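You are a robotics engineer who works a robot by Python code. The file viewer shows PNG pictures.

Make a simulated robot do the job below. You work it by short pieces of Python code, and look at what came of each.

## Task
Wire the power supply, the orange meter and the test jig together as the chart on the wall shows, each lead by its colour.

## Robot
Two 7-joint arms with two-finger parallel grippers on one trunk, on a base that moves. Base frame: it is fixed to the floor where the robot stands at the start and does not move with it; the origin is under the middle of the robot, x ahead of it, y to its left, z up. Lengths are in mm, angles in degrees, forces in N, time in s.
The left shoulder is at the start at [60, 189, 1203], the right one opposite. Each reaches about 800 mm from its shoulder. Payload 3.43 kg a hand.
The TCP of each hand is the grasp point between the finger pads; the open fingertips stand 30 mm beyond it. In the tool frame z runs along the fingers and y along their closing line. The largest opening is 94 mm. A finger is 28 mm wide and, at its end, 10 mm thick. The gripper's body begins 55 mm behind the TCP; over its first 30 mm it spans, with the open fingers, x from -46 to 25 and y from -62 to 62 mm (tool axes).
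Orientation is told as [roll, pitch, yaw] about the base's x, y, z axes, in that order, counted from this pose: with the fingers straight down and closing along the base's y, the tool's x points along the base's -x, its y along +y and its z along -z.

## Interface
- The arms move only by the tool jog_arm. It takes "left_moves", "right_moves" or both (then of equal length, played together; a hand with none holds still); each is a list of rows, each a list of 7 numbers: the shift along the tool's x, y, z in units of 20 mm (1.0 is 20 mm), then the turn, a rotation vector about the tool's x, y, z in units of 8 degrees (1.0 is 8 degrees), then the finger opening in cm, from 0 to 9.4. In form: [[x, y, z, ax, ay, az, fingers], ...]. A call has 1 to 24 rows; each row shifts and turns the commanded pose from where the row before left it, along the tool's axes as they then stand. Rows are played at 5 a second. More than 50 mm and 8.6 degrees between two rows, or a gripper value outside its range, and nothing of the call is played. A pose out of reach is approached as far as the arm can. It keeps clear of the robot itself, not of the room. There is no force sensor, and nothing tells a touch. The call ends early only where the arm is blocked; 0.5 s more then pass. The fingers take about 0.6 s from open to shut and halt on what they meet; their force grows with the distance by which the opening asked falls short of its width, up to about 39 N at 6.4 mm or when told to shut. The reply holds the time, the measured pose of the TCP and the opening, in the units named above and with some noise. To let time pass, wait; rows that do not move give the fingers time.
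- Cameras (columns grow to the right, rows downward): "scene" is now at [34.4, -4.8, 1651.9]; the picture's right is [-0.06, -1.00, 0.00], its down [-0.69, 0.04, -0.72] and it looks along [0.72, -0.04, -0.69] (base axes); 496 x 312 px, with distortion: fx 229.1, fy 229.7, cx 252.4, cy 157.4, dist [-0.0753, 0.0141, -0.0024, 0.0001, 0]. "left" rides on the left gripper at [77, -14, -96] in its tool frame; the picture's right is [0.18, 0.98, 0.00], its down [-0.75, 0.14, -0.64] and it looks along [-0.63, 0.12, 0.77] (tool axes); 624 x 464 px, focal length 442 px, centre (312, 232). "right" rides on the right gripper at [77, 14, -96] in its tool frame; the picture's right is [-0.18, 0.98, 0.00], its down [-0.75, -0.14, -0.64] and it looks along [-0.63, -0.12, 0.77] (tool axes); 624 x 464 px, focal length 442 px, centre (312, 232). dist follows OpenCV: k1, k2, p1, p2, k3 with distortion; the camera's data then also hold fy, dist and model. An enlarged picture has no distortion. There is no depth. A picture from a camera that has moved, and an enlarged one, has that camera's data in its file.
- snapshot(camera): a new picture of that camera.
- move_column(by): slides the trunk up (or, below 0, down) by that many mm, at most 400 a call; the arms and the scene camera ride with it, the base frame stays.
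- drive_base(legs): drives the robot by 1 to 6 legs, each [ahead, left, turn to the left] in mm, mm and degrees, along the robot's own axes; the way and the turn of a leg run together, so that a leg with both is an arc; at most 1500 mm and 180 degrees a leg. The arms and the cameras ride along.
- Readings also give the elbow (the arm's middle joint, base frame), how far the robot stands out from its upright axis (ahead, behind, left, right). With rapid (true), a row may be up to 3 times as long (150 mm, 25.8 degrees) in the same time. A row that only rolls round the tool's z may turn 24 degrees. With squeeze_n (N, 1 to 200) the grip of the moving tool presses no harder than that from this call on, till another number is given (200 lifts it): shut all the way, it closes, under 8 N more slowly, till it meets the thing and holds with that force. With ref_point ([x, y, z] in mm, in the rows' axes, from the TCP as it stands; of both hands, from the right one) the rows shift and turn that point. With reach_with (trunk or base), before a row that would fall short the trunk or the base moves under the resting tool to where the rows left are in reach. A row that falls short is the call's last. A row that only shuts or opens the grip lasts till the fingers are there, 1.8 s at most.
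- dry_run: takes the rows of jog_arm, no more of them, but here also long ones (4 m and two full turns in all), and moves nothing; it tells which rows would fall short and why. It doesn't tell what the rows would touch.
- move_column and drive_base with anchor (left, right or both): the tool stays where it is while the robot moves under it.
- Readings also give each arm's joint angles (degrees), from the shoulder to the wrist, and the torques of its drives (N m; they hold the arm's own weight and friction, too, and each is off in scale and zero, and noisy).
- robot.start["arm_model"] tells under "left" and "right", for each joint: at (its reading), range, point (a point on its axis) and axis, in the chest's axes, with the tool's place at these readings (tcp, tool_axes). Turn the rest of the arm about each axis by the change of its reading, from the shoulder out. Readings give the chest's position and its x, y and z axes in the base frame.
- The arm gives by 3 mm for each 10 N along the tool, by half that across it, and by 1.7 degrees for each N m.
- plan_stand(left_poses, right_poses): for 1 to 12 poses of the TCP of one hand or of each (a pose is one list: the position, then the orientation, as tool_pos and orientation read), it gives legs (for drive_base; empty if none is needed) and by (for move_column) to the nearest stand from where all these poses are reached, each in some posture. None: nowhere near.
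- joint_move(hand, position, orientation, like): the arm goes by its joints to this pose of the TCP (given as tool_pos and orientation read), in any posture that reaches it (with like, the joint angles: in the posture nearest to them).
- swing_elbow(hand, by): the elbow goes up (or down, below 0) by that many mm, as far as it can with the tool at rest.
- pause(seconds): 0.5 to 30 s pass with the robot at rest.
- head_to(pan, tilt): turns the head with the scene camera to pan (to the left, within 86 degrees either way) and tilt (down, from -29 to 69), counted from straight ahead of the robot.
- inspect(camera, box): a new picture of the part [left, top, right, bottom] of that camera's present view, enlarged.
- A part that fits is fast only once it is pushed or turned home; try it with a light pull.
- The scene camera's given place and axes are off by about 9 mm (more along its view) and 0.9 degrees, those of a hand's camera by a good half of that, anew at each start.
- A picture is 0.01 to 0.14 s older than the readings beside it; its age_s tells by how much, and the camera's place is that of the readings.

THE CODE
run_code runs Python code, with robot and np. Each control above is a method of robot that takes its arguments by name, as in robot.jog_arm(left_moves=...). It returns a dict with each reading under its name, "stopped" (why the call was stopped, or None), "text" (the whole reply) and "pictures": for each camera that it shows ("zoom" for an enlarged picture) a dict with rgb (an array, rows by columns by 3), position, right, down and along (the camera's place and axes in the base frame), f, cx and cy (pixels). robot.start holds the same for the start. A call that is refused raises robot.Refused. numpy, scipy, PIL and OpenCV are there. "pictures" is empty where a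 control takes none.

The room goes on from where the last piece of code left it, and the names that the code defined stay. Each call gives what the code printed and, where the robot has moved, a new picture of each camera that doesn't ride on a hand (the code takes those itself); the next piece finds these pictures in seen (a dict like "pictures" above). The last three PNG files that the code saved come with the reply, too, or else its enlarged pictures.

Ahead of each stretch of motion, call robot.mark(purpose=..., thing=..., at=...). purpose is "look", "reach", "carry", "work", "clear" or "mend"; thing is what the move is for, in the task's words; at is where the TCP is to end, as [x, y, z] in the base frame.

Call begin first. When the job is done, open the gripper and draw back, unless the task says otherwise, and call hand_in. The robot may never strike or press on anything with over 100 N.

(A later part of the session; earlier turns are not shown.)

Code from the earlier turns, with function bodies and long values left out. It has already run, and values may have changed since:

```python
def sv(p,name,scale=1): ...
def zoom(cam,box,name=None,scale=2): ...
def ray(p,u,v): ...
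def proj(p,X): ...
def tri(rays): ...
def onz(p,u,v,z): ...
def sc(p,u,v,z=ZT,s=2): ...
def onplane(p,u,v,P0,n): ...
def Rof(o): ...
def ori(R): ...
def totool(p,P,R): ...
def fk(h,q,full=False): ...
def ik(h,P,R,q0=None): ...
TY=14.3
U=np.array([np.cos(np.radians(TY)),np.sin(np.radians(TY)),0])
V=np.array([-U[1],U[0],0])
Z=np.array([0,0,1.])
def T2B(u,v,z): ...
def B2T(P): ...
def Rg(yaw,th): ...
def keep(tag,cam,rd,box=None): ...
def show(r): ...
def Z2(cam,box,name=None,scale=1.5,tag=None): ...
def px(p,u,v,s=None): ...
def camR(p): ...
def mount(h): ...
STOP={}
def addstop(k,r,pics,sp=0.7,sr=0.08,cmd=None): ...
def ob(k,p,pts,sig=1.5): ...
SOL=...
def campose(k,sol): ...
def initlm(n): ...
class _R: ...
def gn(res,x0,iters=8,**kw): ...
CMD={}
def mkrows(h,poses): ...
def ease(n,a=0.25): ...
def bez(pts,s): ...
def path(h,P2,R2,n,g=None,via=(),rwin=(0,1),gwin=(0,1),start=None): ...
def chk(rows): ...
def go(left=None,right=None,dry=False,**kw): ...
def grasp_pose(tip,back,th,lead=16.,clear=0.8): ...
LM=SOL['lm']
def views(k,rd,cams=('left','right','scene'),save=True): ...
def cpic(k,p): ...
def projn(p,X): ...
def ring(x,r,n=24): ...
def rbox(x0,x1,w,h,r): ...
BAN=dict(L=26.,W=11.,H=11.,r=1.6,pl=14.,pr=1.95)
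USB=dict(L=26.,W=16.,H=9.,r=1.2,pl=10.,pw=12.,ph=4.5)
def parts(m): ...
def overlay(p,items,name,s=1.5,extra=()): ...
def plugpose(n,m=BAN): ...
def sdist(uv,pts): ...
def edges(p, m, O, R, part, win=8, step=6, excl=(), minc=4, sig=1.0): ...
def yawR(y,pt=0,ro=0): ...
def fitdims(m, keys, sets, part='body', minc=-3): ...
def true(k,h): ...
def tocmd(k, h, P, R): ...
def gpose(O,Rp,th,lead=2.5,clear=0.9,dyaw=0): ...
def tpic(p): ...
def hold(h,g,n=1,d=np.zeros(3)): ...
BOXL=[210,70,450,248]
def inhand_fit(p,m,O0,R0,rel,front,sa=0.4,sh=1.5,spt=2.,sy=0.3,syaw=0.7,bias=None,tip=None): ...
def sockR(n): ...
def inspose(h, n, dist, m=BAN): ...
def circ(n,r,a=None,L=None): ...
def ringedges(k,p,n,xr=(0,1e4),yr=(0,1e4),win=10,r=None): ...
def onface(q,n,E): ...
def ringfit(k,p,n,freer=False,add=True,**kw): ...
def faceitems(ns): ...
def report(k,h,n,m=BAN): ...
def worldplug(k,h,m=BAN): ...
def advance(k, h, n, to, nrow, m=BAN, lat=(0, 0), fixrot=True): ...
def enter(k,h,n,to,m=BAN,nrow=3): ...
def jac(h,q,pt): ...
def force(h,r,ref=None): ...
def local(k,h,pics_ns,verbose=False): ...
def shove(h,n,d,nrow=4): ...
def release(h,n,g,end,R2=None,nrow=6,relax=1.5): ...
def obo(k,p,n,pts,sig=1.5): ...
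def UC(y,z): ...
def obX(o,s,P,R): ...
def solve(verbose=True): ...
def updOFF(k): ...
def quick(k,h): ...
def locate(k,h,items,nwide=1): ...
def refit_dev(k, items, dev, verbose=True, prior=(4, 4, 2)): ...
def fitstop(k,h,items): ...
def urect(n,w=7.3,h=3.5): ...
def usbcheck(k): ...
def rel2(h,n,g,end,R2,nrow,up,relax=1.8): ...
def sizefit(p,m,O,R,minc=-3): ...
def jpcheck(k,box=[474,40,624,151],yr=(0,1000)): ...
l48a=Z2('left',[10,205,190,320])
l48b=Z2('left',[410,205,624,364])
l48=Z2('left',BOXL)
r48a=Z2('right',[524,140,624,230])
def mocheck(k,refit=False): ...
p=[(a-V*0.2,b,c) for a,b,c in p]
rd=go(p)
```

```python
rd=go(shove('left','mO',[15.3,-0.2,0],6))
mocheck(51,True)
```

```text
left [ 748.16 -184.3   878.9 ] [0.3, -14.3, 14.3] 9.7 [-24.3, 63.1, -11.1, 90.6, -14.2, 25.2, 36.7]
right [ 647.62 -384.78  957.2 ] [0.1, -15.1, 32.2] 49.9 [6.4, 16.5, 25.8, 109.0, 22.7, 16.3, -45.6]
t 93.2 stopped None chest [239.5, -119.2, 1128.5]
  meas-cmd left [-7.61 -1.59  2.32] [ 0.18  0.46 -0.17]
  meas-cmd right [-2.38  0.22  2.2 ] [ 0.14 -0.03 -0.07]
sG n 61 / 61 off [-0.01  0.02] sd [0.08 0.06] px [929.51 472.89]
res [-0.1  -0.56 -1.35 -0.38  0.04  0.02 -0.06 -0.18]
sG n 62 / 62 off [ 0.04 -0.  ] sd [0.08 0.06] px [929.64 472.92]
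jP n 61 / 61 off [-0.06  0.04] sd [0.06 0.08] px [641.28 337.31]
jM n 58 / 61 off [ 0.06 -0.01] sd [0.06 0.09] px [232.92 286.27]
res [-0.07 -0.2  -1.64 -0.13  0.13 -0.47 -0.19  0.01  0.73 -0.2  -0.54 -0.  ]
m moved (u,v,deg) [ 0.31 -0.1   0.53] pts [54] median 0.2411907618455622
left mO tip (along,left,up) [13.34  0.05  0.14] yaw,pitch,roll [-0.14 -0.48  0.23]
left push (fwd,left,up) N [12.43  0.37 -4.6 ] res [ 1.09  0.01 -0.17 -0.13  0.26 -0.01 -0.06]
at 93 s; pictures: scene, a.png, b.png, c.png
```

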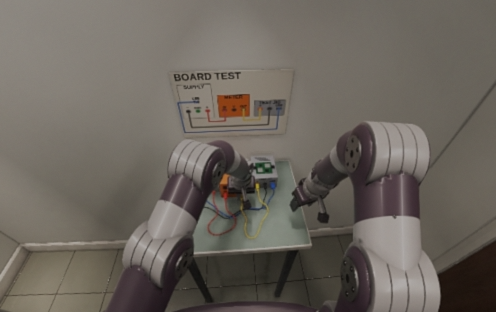

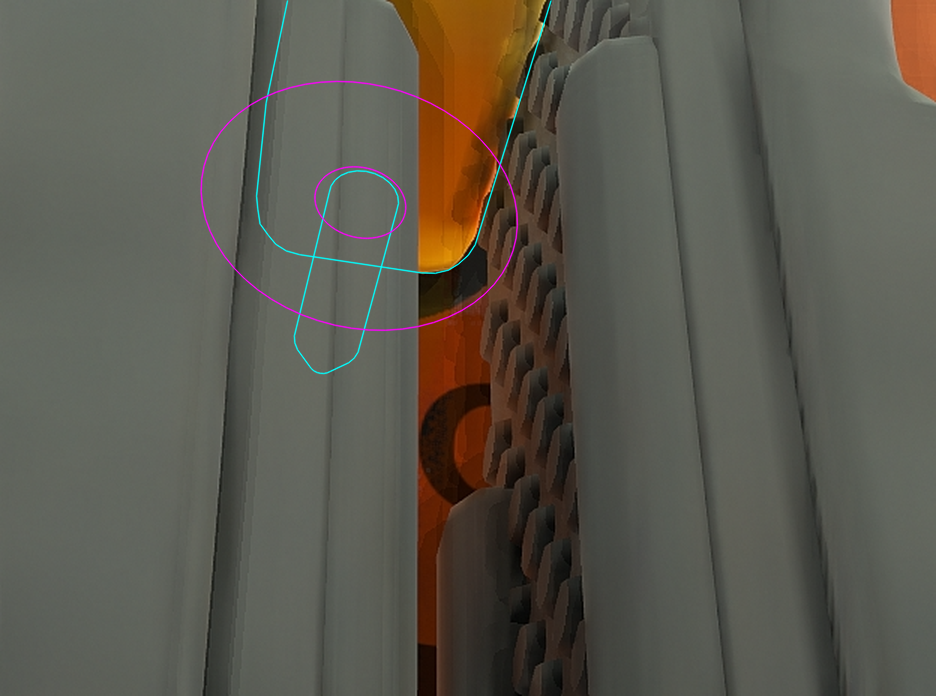

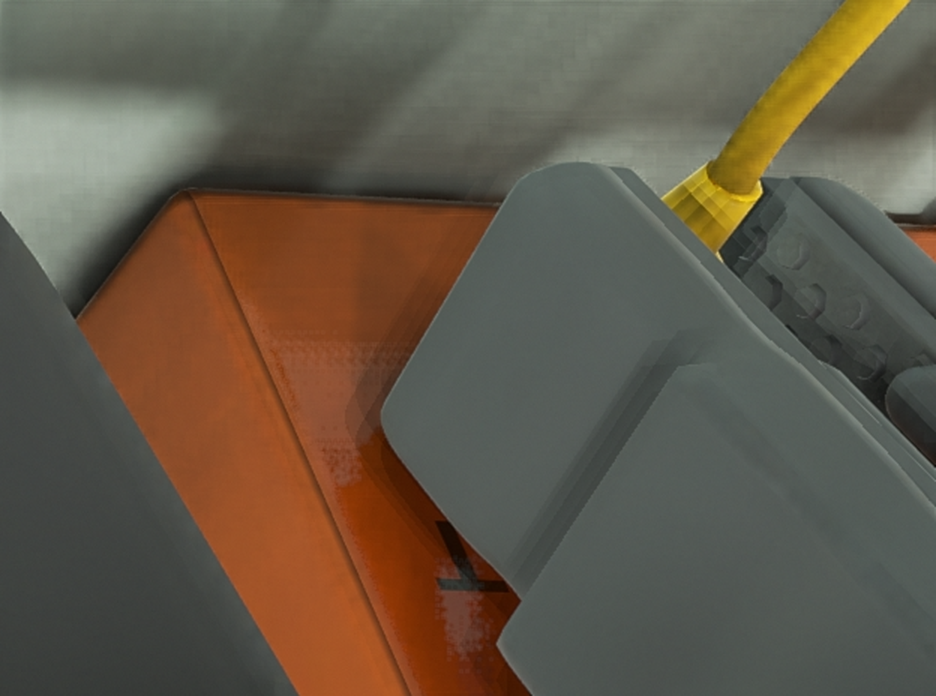

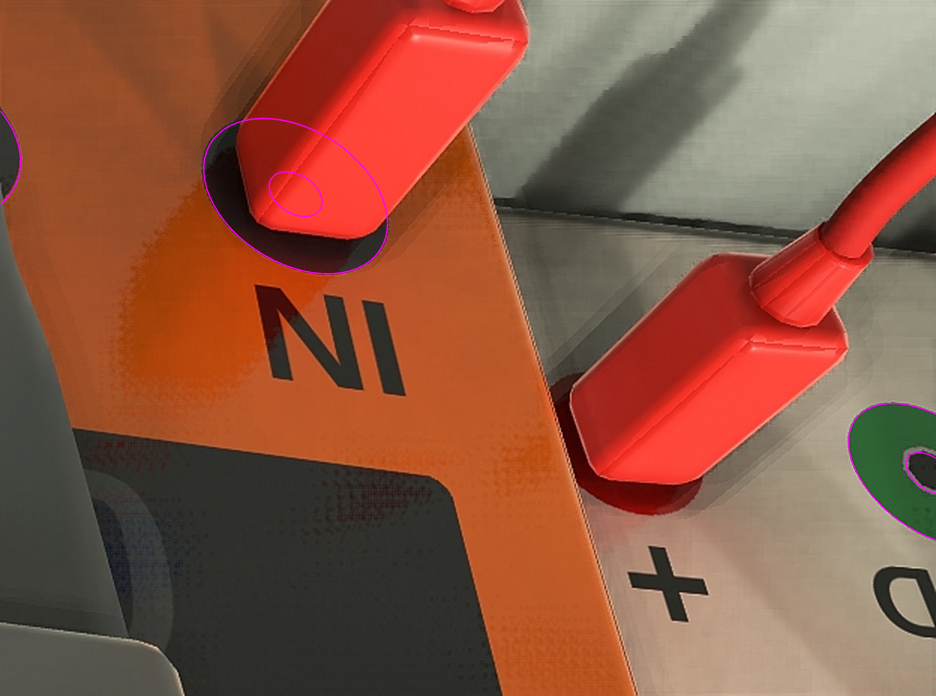

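```python
c=LM['mV'].copy()
for n in('mI','mV','mO'): LM[n]=c+yawR(-0.53)@(LM[n]-c)-0.31*U+0.1*V
report(51,'left','mO')
rd=go(shove('left','mO',[-7.4,0,0.2],3))
mocheck(52)
```

```text
left mO tip (along,left,up) [13.95  0.07  0.14] yaw,pitch,roll [ 0.39 -0.48  0.23]
left [ 747.77 -184.21  878.5 ] [0.1, -14.9, 14.2] 9.7 [-24.5, 62.1, -10.6, 92.2, -15.7, 23.4, 38.4]
right [ 649.54 -385.79  955.2 ] [0.1, -15.0, 32.2] 49.9 [6.4, 16.4, 25.8, 109.1, 22.8, 16.2, -45.7]
t 94.0 stopped None chest [241.0, -118.5, 1128.8]
  meas-cmd left [-0.59 -1.46  1.72] [ 0.14 -0.17 -0.32]
  meas-cmd right [-0.46 -0.79  0.2 ] [ 0.08  0.05 -0.07]
sG n 61 / 61 off [-0. -0.] sd [0.08 0.06] px [931.12 474.82]
res [-0.11  0.16  0.19  0.07  0.    0.04  0.03  0.02]
sG n 61 / 61 off [ 0.04 -0.01] sd [0.08 0.06] px [931.26 474.84]
jP n 58 / 59 off [-0.03  0.04] sd [0.06 0.09] px [643.66 331.52]
jM n 59 / 61 off [ 0.04 -0.02] sd [0.06 0.09] px [237.   279.29]
mI n 53 / 54 off [-0.02 -0.01] sd [0.06 0.09] px [295.98 196.66]
res [-0.13  0.49  0.03  0.06  0.06 -0.48 -0.23  0.08  0.47 -0.25 -0.4   0.1   0.22  0.07]
left mO tip (along,left,up) [13.86  0.18  0.25] yaw,pitch,roll [ 0.3   0.22 -0.  ]
left push (fwd,left,up) N [-4.75  0.67  0.99] res [-0.22  0.18  0.28 -0.62 -0.04  0.06 -0.06]
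at 94 s; pictures: scene, a.png, b.png, c.png
```

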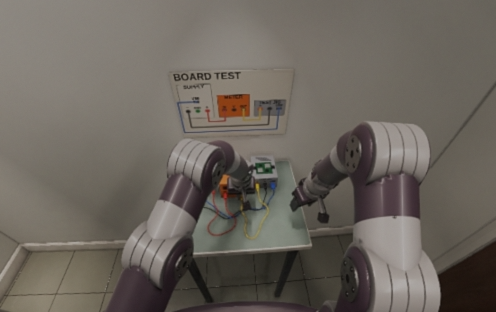

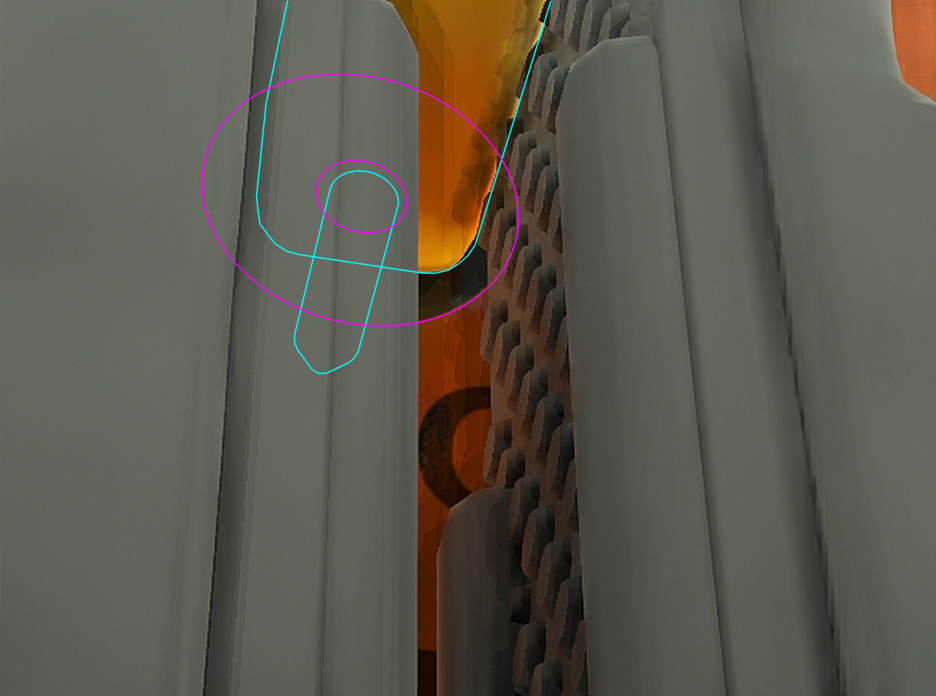

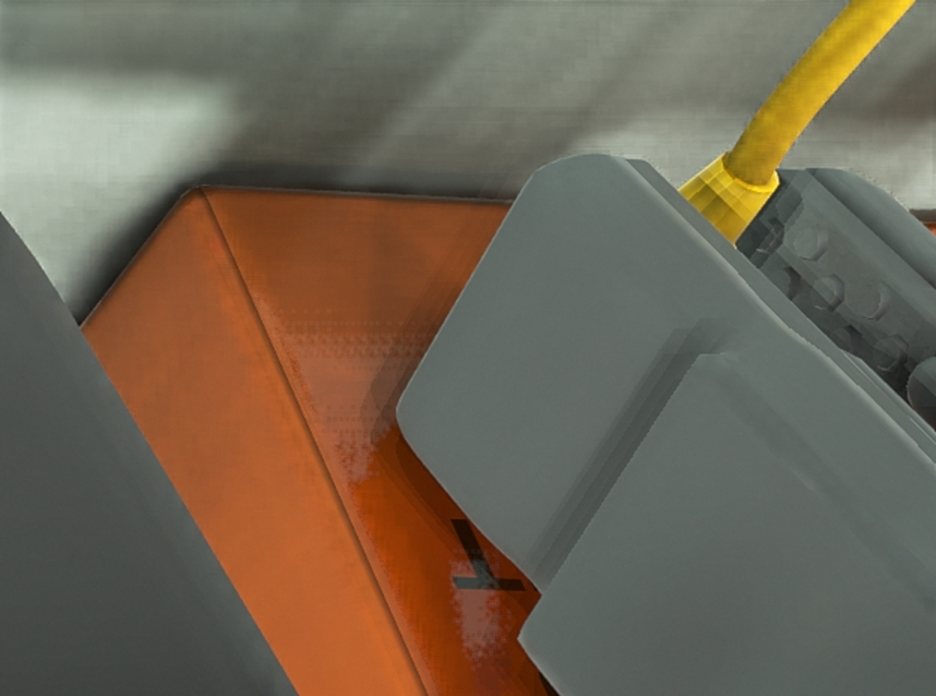

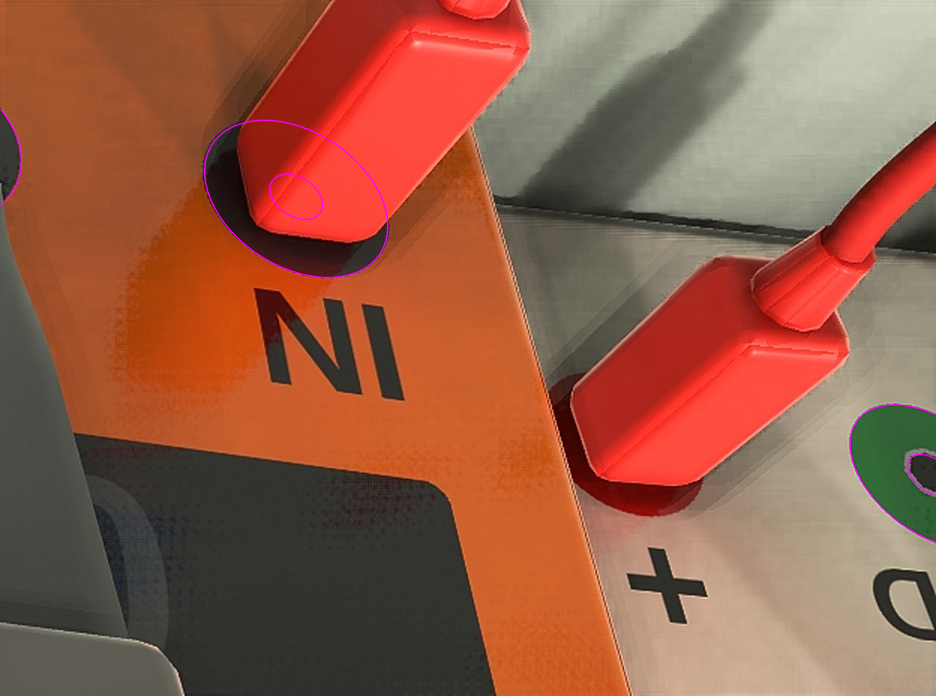

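```python
eL=T2B(625,15,975);RwL=Rg(TY-14,15)
Rs=sockR('mO');P0=CMD['left']['P']+Rs[:,0]*1.6;R0=CMD['left']['R']
pl=[(P0,R0,2.2)]*2+path('left',eL,RwL,13,via=[P0+Z*70-Rs[:,0]*20,P0+Z*95-Rs[:,0]*85+V*60],start=(P0,R0,2.2),rwin=(0.35,1))
pl=[(a,b,c if i<8 else 5.0) for i,(a,b,c) in enumerate(pl)]
r=go(pl,dry=True)
if 'every row' in r['text']:
    robot.mark(purpose='clear',thing='yellow lead',at=eL.round(1).tolist())
    rd=go(pl)
    V53=views(53,rd)
    s53=Z2('scene',[180,160,295,245],'s.png',2)
```

```text
[(np.float64(36.25171827817269), np.float64(2.2486077399137447))]
every row is in reach
left [623.07  14.45 976.8 ] [0.1, -15.1, 0.3] 49.9 [2.6, 25.5, -2.6, 132.0, 22.2, 11.4, -37.7]
right [ 649.03 -384.94  956.5 ] [0.1, -15.0, 32.2] 49.9 [6.4, 16.4, 25.8, 109.1, 22.8, 16.2, -45.7]
t 97.5 stopped None chest [240.0, -118.3, 1129.9]
  meas-cmd left [-1.93 -0.55  1.8 ] [ 0.1  -0.1   0.03]
  meas-cmd right [-0.97  0.06  1.5 ] [ 0.08  0.05 -0.07]
at 97 s; pictures: scene, l.png, r.png, s.png
```

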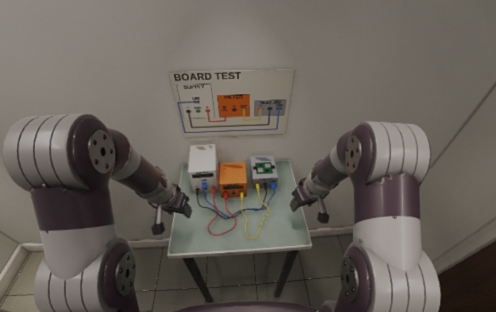

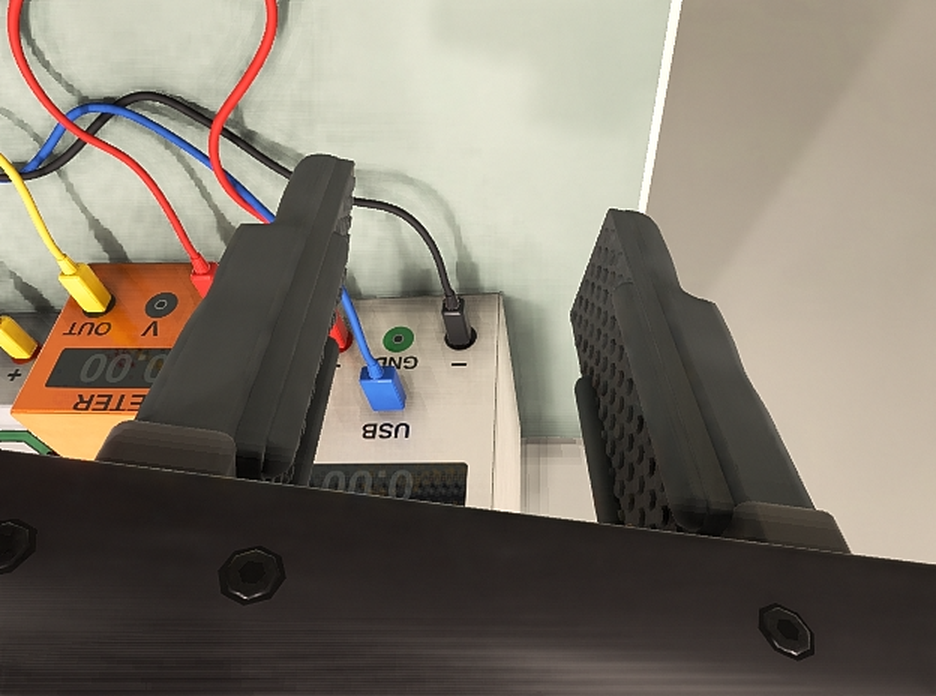

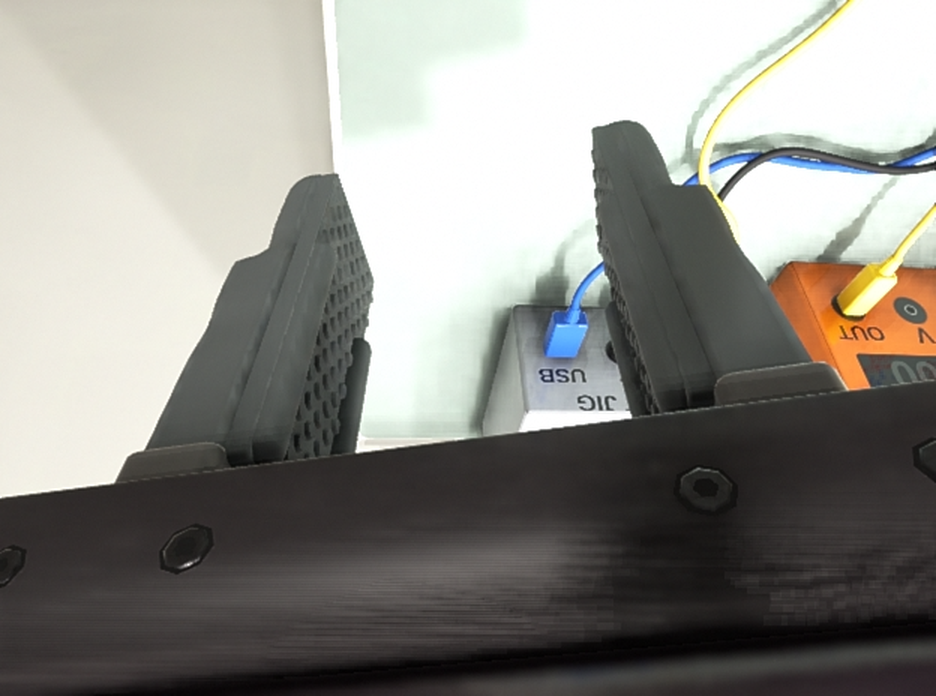

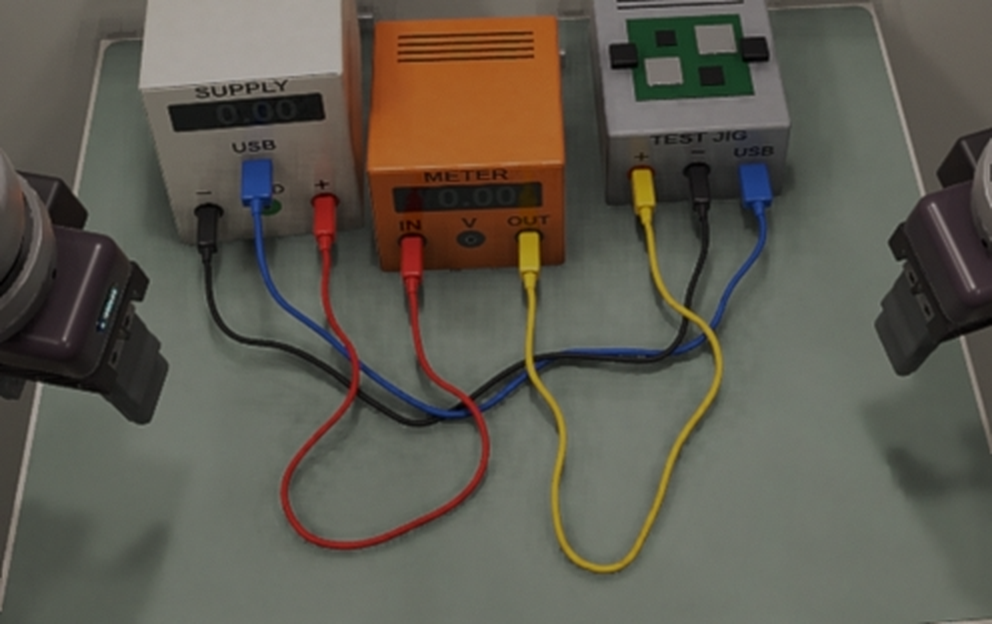

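```python
l53a=Z2('left',[215,180,345,290]);l53b=Z2('left',[0,155,135,255])
locate(53,'left',[(l53a,'sG',dict(yr=(0,330))),(l53b,'mV',{})],2)
overlay(cpic(53,l53a),[(USB,LM['sU'],sockR('sU')),(BAN,LM['sM'],sockR('sM'))],'a.png',extra=faceitems(['sM']))
overlay(cpic(53,l53b),[(BAN,LM['mO'],sockR('mO')),(BAN,LM['jP'],sockR('jP'))],'b.png',extra=faceitems(['mO','mV']))
ch=Z2('scene',[165,62,300,140],'c.png',2)
```

```text
sG n 89 / 89 off [0.04 0.05] sd [0.05 0.06] px [377.12 292.12]
mV n 119 / 120 off [-0.03 -0.06] sd [0.05 0.05] px [746.13 336.88]
res [ 0.4  -0.66  0.3  -0.41 -0.21 -0.02 -0.2  -0.23  0.04  0.31]
at 97 s; pictures: a.png, b.png, c.png
```

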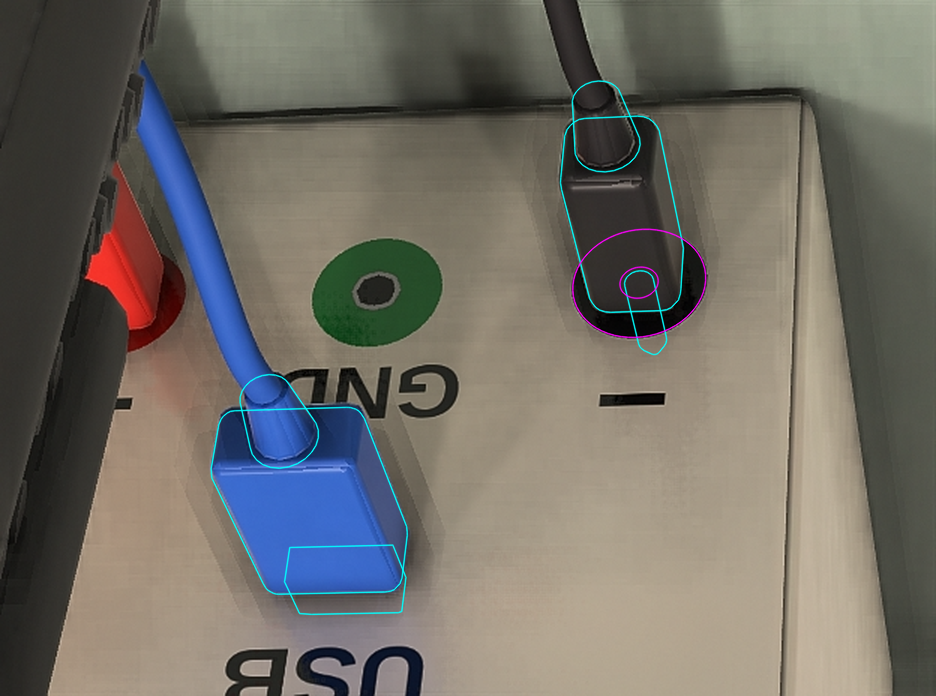

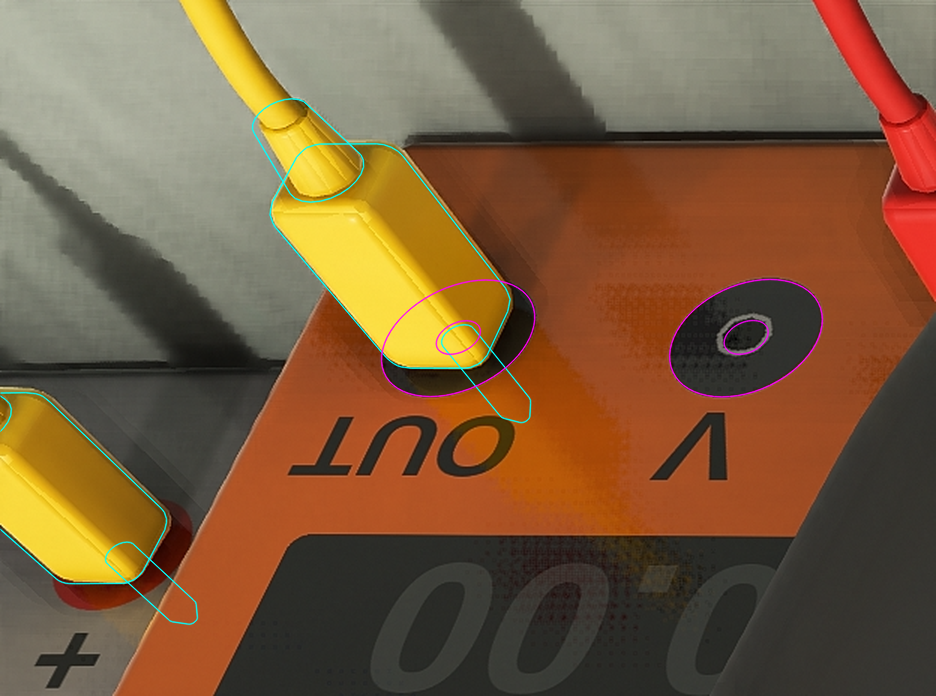

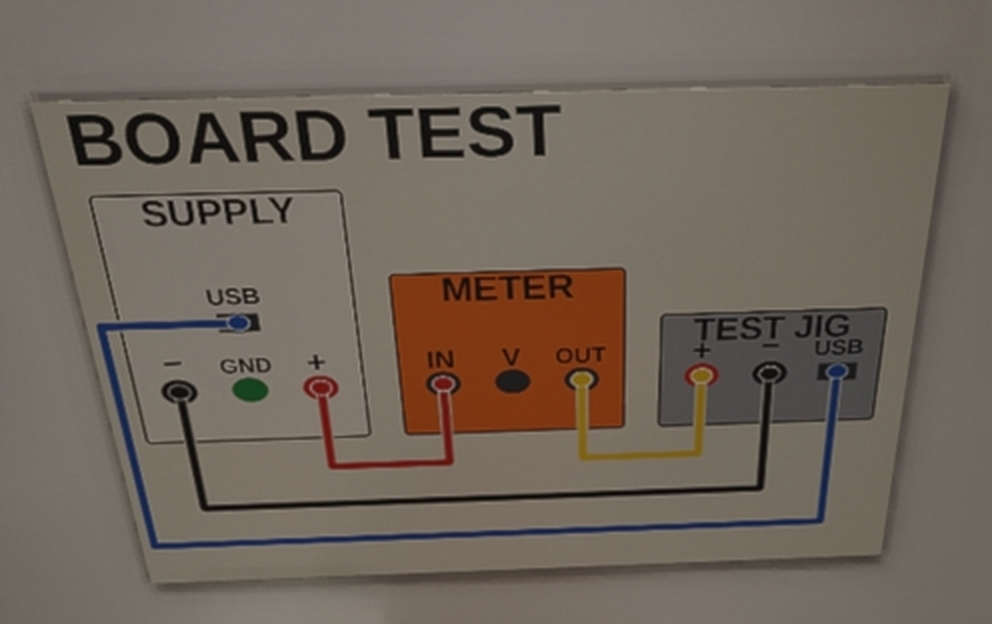

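Request:
hand_in()

```text
Handed in.
```

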